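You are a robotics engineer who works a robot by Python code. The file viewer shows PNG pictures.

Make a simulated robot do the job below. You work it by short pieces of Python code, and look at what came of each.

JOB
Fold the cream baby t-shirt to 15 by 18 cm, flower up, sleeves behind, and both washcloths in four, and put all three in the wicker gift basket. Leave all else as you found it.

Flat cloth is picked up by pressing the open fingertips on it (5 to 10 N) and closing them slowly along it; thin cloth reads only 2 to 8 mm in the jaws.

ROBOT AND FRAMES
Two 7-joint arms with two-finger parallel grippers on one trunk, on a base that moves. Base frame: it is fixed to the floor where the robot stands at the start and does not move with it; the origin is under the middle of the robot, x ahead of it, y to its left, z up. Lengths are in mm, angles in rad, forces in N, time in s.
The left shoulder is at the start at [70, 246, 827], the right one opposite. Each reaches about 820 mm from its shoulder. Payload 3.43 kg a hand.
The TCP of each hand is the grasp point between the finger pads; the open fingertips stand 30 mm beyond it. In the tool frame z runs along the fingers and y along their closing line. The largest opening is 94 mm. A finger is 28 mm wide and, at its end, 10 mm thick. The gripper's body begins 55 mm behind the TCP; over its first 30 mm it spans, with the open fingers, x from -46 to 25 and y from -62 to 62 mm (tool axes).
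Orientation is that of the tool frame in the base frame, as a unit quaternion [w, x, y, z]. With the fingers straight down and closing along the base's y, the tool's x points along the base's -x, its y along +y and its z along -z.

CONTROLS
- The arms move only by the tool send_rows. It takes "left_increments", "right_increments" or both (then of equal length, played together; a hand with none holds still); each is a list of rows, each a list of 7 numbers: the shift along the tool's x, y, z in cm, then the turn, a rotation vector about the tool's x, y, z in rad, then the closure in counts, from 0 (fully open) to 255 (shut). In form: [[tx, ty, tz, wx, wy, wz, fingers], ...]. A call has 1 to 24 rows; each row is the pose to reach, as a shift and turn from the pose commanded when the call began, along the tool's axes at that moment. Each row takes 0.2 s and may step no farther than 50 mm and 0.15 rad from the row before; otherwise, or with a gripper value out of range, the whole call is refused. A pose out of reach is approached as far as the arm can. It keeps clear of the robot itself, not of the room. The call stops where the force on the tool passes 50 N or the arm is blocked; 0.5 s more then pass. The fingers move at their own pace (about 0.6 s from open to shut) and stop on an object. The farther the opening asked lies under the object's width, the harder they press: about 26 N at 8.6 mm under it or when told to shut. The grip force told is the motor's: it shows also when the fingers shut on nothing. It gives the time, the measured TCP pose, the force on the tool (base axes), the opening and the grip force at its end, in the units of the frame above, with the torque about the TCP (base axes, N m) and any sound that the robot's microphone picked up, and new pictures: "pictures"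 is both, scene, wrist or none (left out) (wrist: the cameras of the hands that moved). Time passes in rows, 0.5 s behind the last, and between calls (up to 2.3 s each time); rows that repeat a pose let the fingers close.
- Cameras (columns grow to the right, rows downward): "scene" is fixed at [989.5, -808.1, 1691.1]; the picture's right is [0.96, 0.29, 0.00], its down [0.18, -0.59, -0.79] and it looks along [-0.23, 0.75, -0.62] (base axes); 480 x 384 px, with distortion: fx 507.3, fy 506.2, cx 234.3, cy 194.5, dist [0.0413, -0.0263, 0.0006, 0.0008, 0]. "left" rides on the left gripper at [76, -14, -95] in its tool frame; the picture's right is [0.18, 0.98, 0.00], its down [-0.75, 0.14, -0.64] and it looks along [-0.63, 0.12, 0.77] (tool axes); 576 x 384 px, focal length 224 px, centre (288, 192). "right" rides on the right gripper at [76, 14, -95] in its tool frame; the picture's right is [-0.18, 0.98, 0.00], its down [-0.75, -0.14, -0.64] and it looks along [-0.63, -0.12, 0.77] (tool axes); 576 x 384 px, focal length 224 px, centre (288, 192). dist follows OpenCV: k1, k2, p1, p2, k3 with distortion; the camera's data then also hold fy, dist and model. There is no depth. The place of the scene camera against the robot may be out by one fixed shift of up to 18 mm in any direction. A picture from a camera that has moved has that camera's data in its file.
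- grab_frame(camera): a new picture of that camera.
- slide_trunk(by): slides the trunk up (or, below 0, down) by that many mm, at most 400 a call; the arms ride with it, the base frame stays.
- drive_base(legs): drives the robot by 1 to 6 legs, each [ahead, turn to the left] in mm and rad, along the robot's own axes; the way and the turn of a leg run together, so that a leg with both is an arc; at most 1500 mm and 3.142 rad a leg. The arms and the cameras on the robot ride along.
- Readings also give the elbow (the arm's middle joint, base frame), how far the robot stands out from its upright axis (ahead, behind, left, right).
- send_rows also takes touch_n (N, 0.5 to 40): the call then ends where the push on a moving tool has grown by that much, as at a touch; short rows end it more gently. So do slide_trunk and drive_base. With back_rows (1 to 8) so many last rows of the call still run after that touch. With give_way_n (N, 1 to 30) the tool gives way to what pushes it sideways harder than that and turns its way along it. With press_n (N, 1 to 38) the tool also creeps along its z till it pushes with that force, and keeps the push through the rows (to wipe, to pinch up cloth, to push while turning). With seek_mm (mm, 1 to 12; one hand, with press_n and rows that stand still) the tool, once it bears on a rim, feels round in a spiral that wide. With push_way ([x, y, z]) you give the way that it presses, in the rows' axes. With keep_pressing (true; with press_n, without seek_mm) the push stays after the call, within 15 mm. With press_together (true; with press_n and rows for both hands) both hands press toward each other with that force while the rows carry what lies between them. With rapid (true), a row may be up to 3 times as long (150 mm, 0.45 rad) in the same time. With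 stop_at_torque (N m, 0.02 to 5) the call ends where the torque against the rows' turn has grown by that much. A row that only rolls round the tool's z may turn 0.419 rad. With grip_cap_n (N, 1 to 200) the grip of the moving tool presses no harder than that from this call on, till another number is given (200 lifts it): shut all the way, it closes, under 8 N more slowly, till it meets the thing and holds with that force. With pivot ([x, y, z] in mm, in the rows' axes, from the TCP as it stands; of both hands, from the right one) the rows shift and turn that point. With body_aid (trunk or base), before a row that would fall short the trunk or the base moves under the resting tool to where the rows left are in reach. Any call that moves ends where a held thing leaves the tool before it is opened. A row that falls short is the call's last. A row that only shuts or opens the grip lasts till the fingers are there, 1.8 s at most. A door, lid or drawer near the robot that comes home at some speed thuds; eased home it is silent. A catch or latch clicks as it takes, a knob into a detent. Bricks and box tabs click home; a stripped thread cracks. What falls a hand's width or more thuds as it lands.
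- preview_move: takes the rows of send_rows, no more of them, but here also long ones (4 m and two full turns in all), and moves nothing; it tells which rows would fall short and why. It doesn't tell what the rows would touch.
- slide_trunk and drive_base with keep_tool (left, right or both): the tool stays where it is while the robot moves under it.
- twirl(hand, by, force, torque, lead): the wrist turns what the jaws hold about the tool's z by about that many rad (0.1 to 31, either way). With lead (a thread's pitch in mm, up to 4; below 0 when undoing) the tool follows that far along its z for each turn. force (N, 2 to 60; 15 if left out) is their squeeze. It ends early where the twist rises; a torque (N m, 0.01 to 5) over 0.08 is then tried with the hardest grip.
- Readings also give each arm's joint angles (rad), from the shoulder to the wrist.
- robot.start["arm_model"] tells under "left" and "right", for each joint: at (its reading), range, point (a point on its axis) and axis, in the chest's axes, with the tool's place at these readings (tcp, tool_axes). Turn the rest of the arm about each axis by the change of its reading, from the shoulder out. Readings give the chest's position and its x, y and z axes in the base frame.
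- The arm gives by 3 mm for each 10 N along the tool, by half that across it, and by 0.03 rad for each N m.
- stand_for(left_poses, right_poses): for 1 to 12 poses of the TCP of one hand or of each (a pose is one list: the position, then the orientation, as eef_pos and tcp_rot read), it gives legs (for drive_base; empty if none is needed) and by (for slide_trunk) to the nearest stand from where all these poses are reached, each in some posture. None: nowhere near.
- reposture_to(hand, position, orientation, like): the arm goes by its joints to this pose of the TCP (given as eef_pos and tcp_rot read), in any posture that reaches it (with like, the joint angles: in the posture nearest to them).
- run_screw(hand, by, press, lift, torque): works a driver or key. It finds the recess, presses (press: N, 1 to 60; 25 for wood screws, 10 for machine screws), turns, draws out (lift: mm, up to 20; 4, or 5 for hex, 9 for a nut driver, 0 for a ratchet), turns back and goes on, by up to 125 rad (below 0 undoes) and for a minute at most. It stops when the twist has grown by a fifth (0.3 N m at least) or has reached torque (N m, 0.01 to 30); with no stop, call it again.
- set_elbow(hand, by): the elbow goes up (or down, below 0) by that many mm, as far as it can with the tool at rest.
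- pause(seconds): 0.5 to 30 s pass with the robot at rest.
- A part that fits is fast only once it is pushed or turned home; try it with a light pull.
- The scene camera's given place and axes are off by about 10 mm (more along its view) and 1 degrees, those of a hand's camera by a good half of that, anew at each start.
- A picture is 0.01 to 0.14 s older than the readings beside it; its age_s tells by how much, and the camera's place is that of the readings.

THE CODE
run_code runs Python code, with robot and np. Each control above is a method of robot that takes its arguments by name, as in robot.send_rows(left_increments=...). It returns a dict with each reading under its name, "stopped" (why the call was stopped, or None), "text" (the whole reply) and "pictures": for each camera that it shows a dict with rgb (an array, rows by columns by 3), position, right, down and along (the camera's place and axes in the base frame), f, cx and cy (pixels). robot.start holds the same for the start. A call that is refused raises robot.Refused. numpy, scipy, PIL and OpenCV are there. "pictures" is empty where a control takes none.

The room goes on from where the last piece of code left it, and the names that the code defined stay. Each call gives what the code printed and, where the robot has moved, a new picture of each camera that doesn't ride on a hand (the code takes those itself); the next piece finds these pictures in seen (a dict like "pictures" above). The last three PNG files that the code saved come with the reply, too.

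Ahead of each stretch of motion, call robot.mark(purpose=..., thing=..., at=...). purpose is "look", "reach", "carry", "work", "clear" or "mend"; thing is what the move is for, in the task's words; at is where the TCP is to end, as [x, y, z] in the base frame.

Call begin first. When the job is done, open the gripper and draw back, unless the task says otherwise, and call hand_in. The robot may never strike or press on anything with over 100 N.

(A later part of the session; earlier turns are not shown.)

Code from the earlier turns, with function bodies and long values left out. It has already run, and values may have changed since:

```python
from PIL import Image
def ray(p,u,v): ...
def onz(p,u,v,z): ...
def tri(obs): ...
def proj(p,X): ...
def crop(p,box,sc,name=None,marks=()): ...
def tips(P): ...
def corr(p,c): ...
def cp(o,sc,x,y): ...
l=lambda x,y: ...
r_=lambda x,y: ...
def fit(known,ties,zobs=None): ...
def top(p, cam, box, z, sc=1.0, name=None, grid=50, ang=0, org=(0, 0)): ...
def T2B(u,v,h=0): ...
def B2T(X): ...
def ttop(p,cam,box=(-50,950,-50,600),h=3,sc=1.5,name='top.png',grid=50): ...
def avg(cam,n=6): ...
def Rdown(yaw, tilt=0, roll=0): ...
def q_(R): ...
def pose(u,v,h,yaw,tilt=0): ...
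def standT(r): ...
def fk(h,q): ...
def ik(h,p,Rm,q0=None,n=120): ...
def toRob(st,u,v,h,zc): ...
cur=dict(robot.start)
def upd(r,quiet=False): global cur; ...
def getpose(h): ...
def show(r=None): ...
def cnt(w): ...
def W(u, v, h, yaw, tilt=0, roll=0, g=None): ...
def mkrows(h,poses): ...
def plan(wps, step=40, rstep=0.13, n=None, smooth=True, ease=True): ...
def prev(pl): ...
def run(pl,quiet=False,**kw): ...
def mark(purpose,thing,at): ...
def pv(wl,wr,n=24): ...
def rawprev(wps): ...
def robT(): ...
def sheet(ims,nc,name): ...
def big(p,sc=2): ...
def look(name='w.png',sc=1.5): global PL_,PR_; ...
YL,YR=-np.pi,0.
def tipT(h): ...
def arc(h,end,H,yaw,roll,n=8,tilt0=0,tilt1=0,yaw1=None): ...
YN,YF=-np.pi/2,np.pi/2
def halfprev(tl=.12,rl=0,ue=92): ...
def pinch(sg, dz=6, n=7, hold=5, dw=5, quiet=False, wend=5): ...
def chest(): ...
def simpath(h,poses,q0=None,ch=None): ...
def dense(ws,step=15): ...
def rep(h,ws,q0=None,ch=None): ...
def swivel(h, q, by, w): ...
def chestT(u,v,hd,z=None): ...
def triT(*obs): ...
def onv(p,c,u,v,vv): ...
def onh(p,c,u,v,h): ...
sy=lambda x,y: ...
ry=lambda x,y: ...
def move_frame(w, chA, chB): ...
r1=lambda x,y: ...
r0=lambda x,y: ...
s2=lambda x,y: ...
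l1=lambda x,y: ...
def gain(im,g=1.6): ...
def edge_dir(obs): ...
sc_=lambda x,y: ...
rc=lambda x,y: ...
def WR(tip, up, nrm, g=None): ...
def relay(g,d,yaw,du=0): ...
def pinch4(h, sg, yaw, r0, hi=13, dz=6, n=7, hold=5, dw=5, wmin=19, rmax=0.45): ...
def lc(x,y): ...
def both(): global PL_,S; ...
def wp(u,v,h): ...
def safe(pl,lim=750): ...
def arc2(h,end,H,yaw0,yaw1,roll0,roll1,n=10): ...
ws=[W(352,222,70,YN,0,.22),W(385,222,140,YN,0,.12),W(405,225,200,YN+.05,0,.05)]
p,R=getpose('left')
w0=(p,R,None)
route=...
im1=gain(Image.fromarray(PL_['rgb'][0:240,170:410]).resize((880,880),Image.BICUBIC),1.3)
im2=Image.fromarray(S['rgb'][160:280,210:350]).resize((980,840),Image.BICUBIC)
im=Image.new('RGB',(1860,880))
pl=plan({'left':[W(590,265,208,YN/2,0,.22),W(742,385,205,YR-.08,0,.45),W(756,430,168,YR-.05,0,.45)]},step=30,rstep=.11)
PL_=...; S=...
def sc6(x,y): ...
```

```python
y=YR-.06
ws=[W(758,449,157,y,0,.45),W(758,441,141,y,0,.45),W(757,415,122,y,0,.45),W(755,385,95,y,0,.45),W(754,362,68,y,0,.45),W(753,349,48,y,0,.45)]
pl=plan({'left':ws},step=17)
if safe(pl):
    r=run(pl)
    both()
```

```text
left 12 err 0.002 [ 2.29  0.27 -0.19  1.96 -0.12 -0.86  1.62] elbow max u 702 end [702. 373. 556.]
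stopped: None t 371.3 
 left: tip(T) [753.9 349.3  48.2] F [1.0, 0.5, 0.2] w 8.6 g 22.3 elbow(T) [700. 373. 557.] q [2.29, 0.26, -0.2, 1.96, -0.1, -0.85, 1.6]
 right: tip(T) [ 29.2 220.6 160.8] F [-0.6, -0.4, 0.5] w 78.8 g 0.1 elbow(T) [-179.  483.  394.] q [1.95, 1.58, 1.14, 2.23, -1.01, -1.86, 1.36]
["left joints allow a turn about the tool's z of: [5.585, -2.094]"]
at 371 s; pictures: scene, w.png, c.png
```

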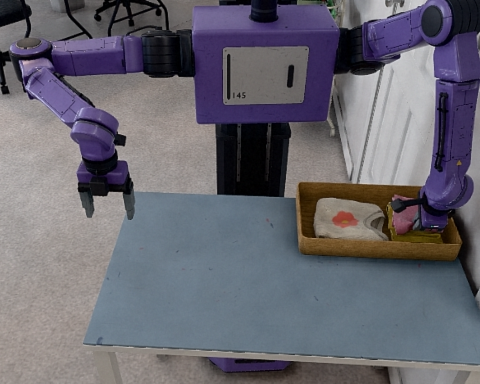

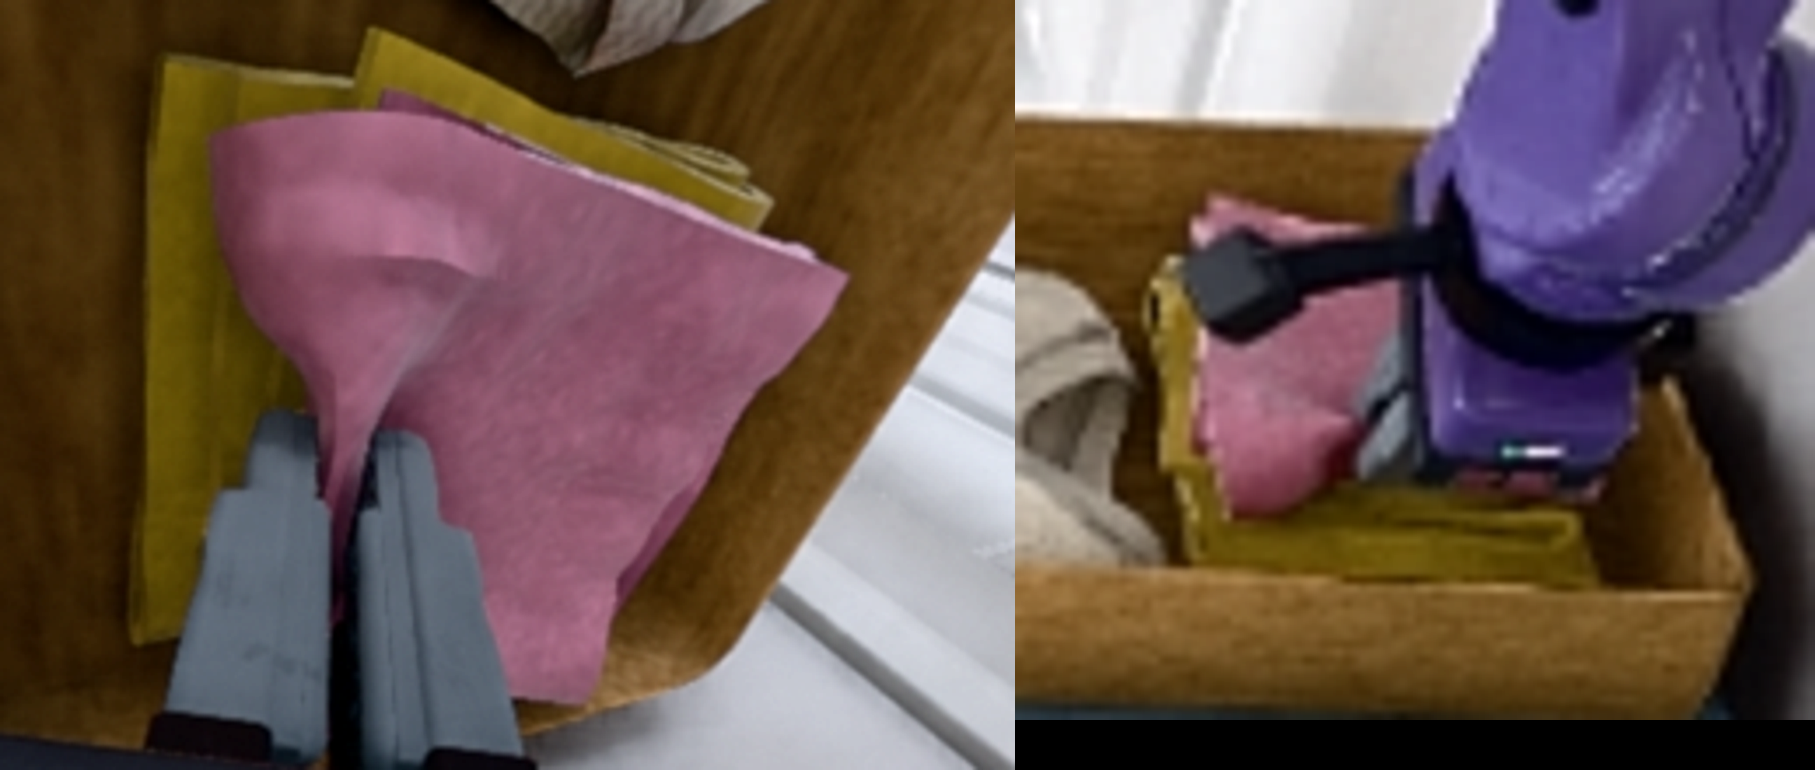

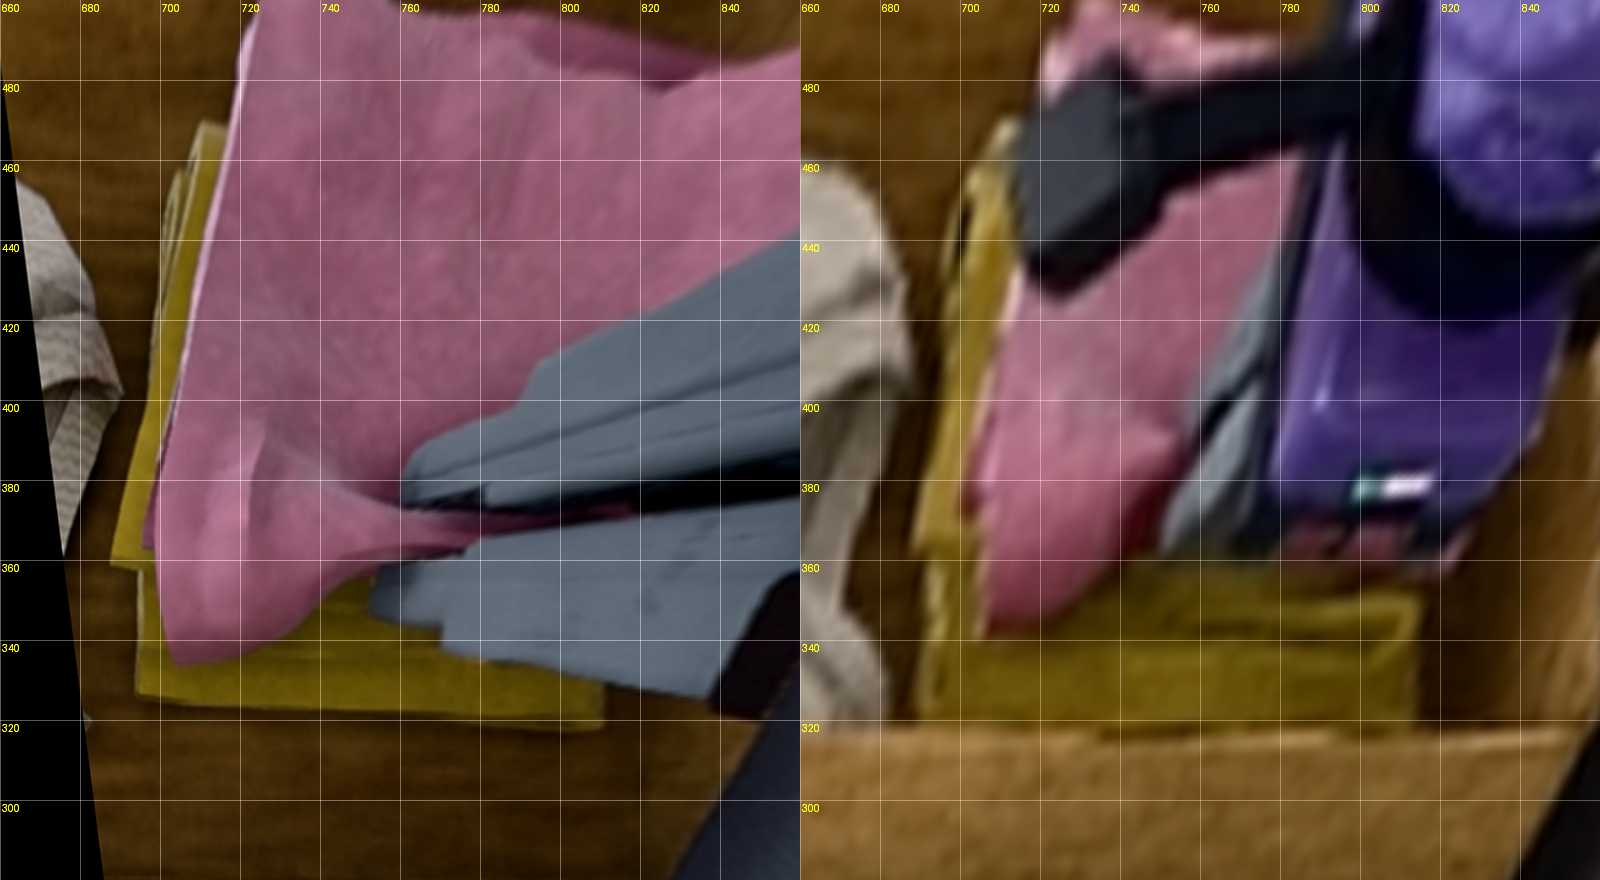

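```python
ws=[W(753,344,48,y,0,.4,17),W(752,328,49,y,0,.18,48),W(752,325,62,y,0,.15,50),W(742,325,135,y,0,.2,60)]
pl=plan({'left':ws},step=15,rstep=.08)
if safe(pl):
    mark('clear','pink washcloth',ws[-1][0])
    r=run(pl)
    PL_=avg('left',3);S=avg('scene',5)
    a=gain(Image.fromarray(PL_['rgb'][20:240,190:480]).resize((1015,770),Image.BICUBIC),1.5)
    b=gain(Image.fromarray(S['rgb'][170:260,370:470]).resize((800,720),Image.BICUBIC),1.3)
    im=Image.new('RGB',(1815,770));im.paste(a,(0,0));im.paste(b,(1015,0));im.save('w.png')
    a=ttop(PL_,'left',(660,860,280,500),48,4,None,20);b=ttop(S,'scene',(660,860,280,500),48,4,None,20)
    sheet([gain(a,1.5),gain(b,1.3)],2,'c.png')
```

```text
left 11 err 0.002 [ 2.69  0.25 -0.26  2.17 -0.12 -0.78  1.55] elbow max u 712 end [690. 454. 634.]
stopped: None t 374.0 
 left: tip(T) [741.6 324.4 135. ] F [0.7, 0.1, -0.7] w 59.4 g 0.0 elbow(T) [693. 455. 634.] q [2.69, 0.26, -0.26, 2.18, -0.14, -0.78, 1.57]
 right: tip(T) [ 29.1 220.4 160.9] F [-0.8, -0.8, 0.3] w 78.8 g 0.1 elbow(T) [-179.  483.  394.] q [1.95, 1.58, 1.14, 2.23, -1.02, -1.86, 1.36]
["left joints allow a turn about the tool's z of: [5.585, -2.094]"]
at 374 s; pictures: scene, w.png, c.png
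```

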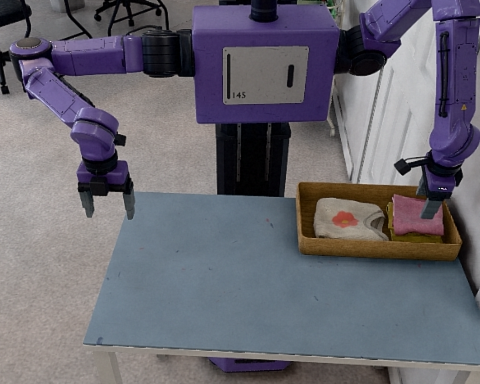

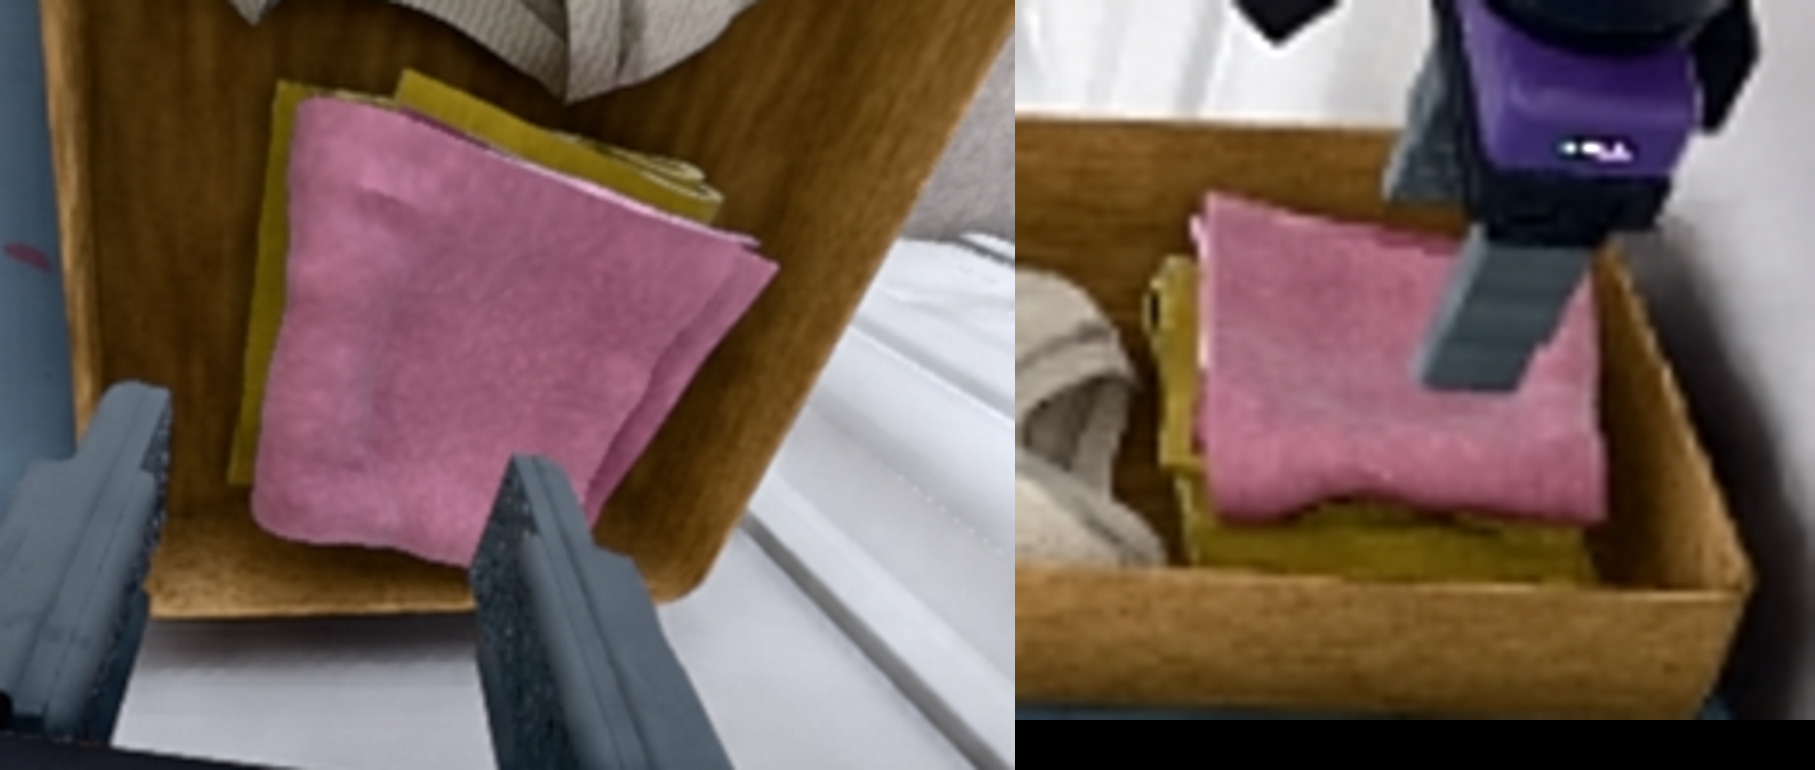

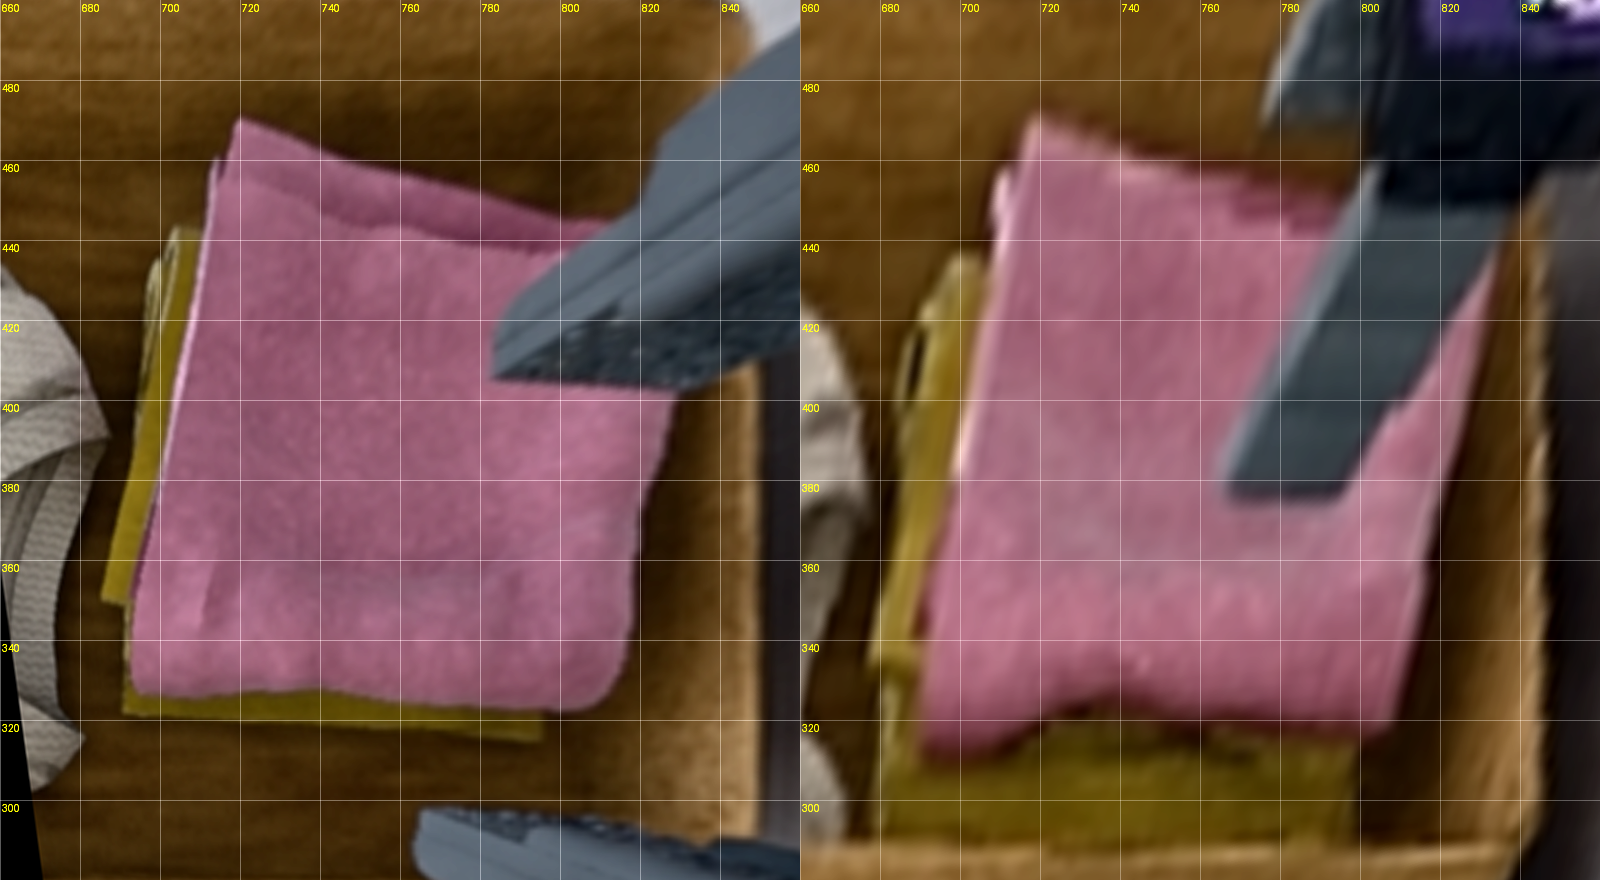

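```python
tg=W(560,215,215,YR-.25,0,.1,80)
pl=plan({'left':[W(700,300,175,YR-.1,0,.2,70),tg]},step=36)
if safe(pl):
    mark('clear','wicker gift basket',tg[0])
    r=run(pl)
PL_=avg('left',4);S=avg('scene',8)
gain(big(PL_,2.5),1.4).save('w.png')
gain(Image.fromarray(S['rgb'][170:270,285:475]).resize((1520,800),Image.BICUBIC),1.25).save('s.png')
a=ttop(PL_,'left',(440,860,250,510),22,2.3,None,20);b=ttop(S,'scene',(440,860,250,510),22,2.3,None,20)
sheet([gain(a,1.5),gain(b,1.25)],1,'c.png')
```

```text
left 8 err 0.000 [ 2.72  0.    0.24  1.95  0.13 -1.04  1.82] elbow max u 683 end [606. 447. 649.]
stopped: None t 376.1 
 left: tip(T) [559.9 215.7 214.4] F [0.3, 0.2, 0.0] w 79.6 g 0.1 elbow(T) [604. 446. 648.] q [2.72, 0.0, 0.24, 1.94, 0.14, -1.04, 1.81]
 right: tip(T) [ 29.  220.5 160.7] F [-1.0, 0.0, 1.1] w 78.8 g 0.1 elbow(T) [-179.  483.  394.] q [1.95, 1.58, 1.14, 2.23, -1.02, -1.86, 1.36]
["left joints allow a turn about the tool's z of: [6.283, -1.222]"]
at 376 s; pictures: scene, w.png, s.png, c.png
```

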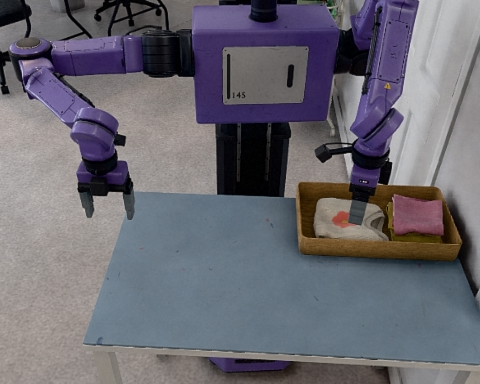

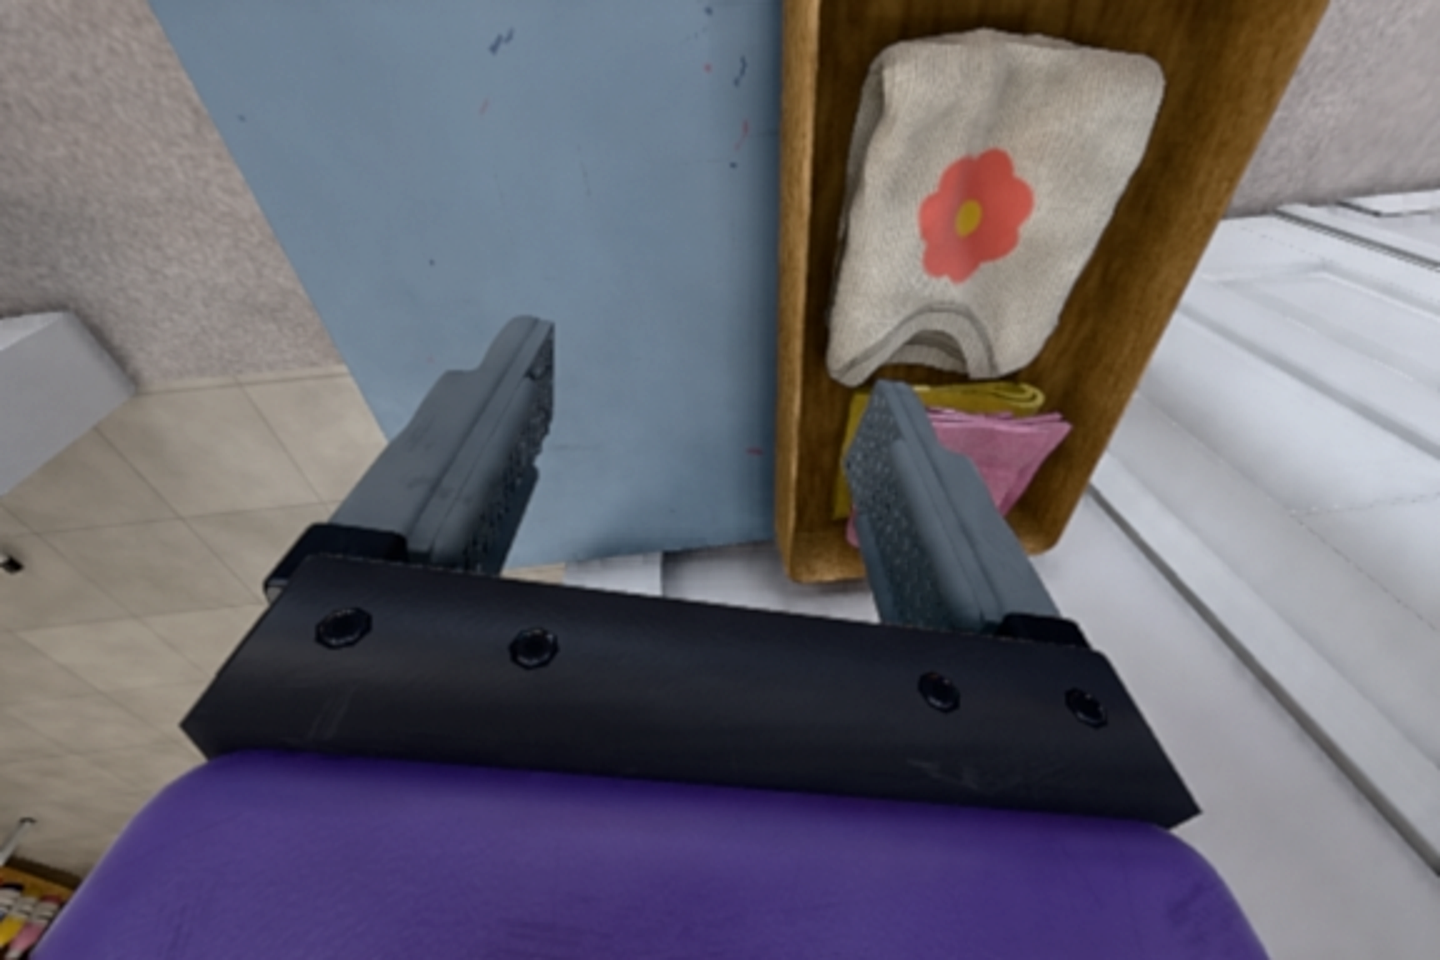

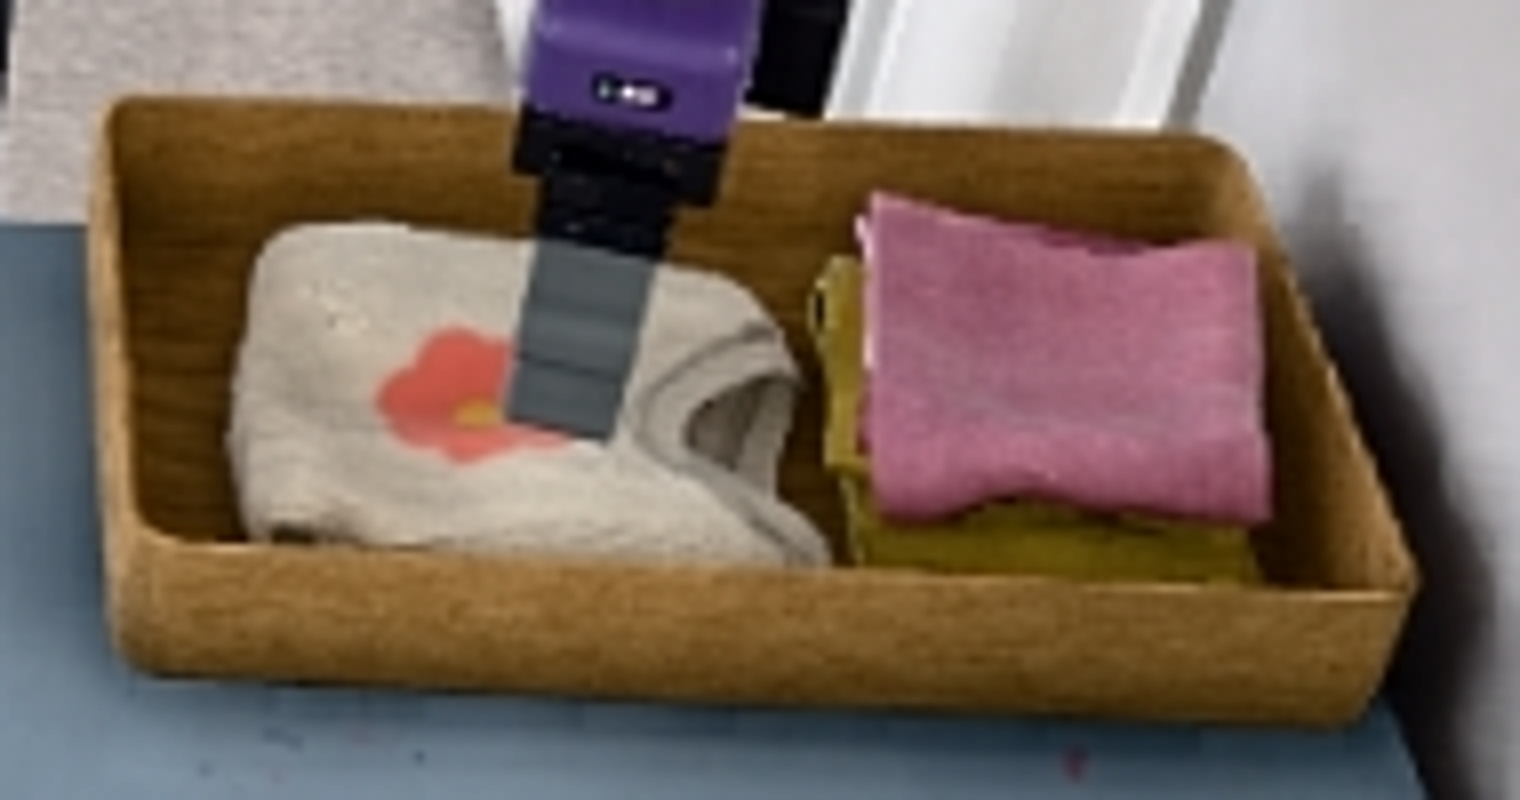

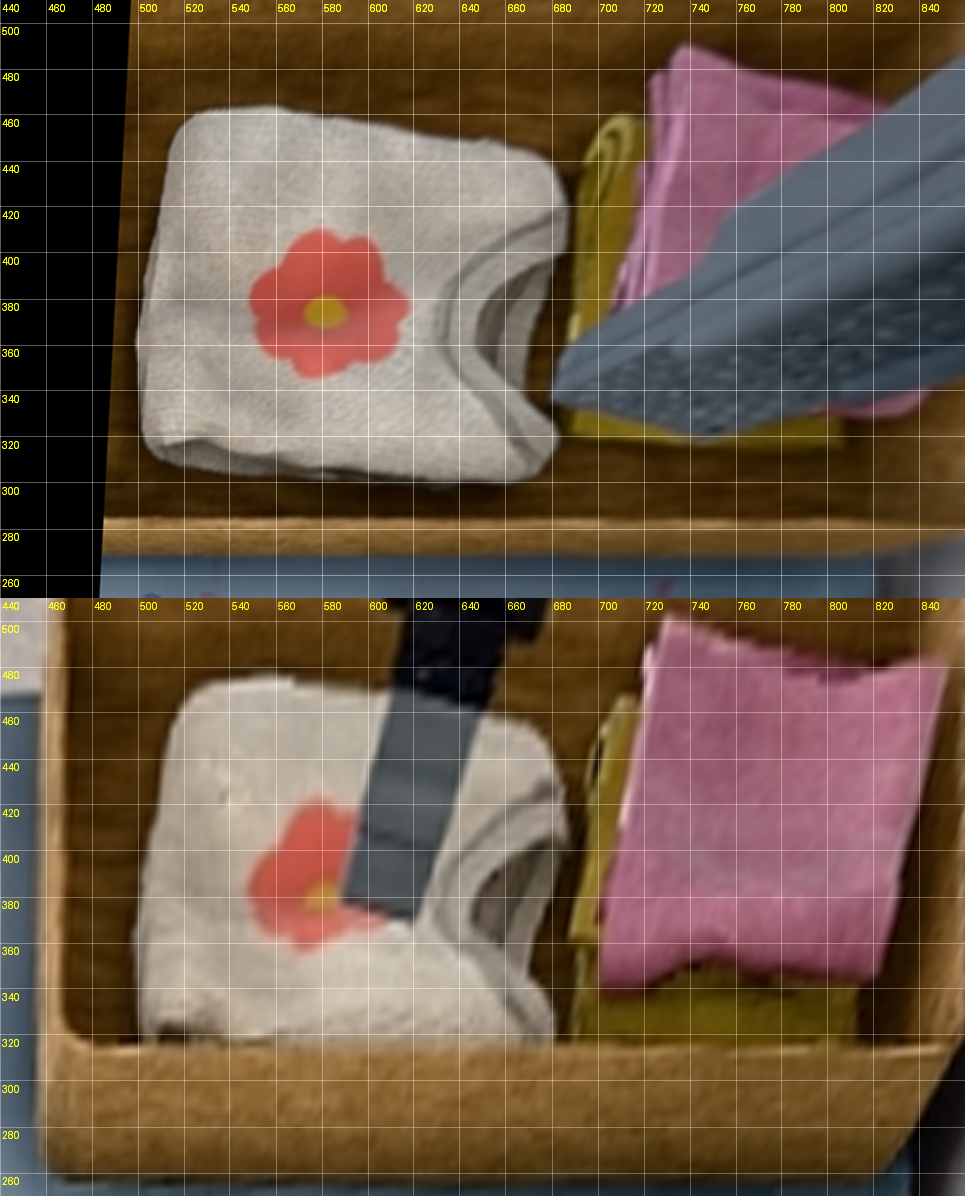

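Request:
hand_in()

```text
Handed in.
```

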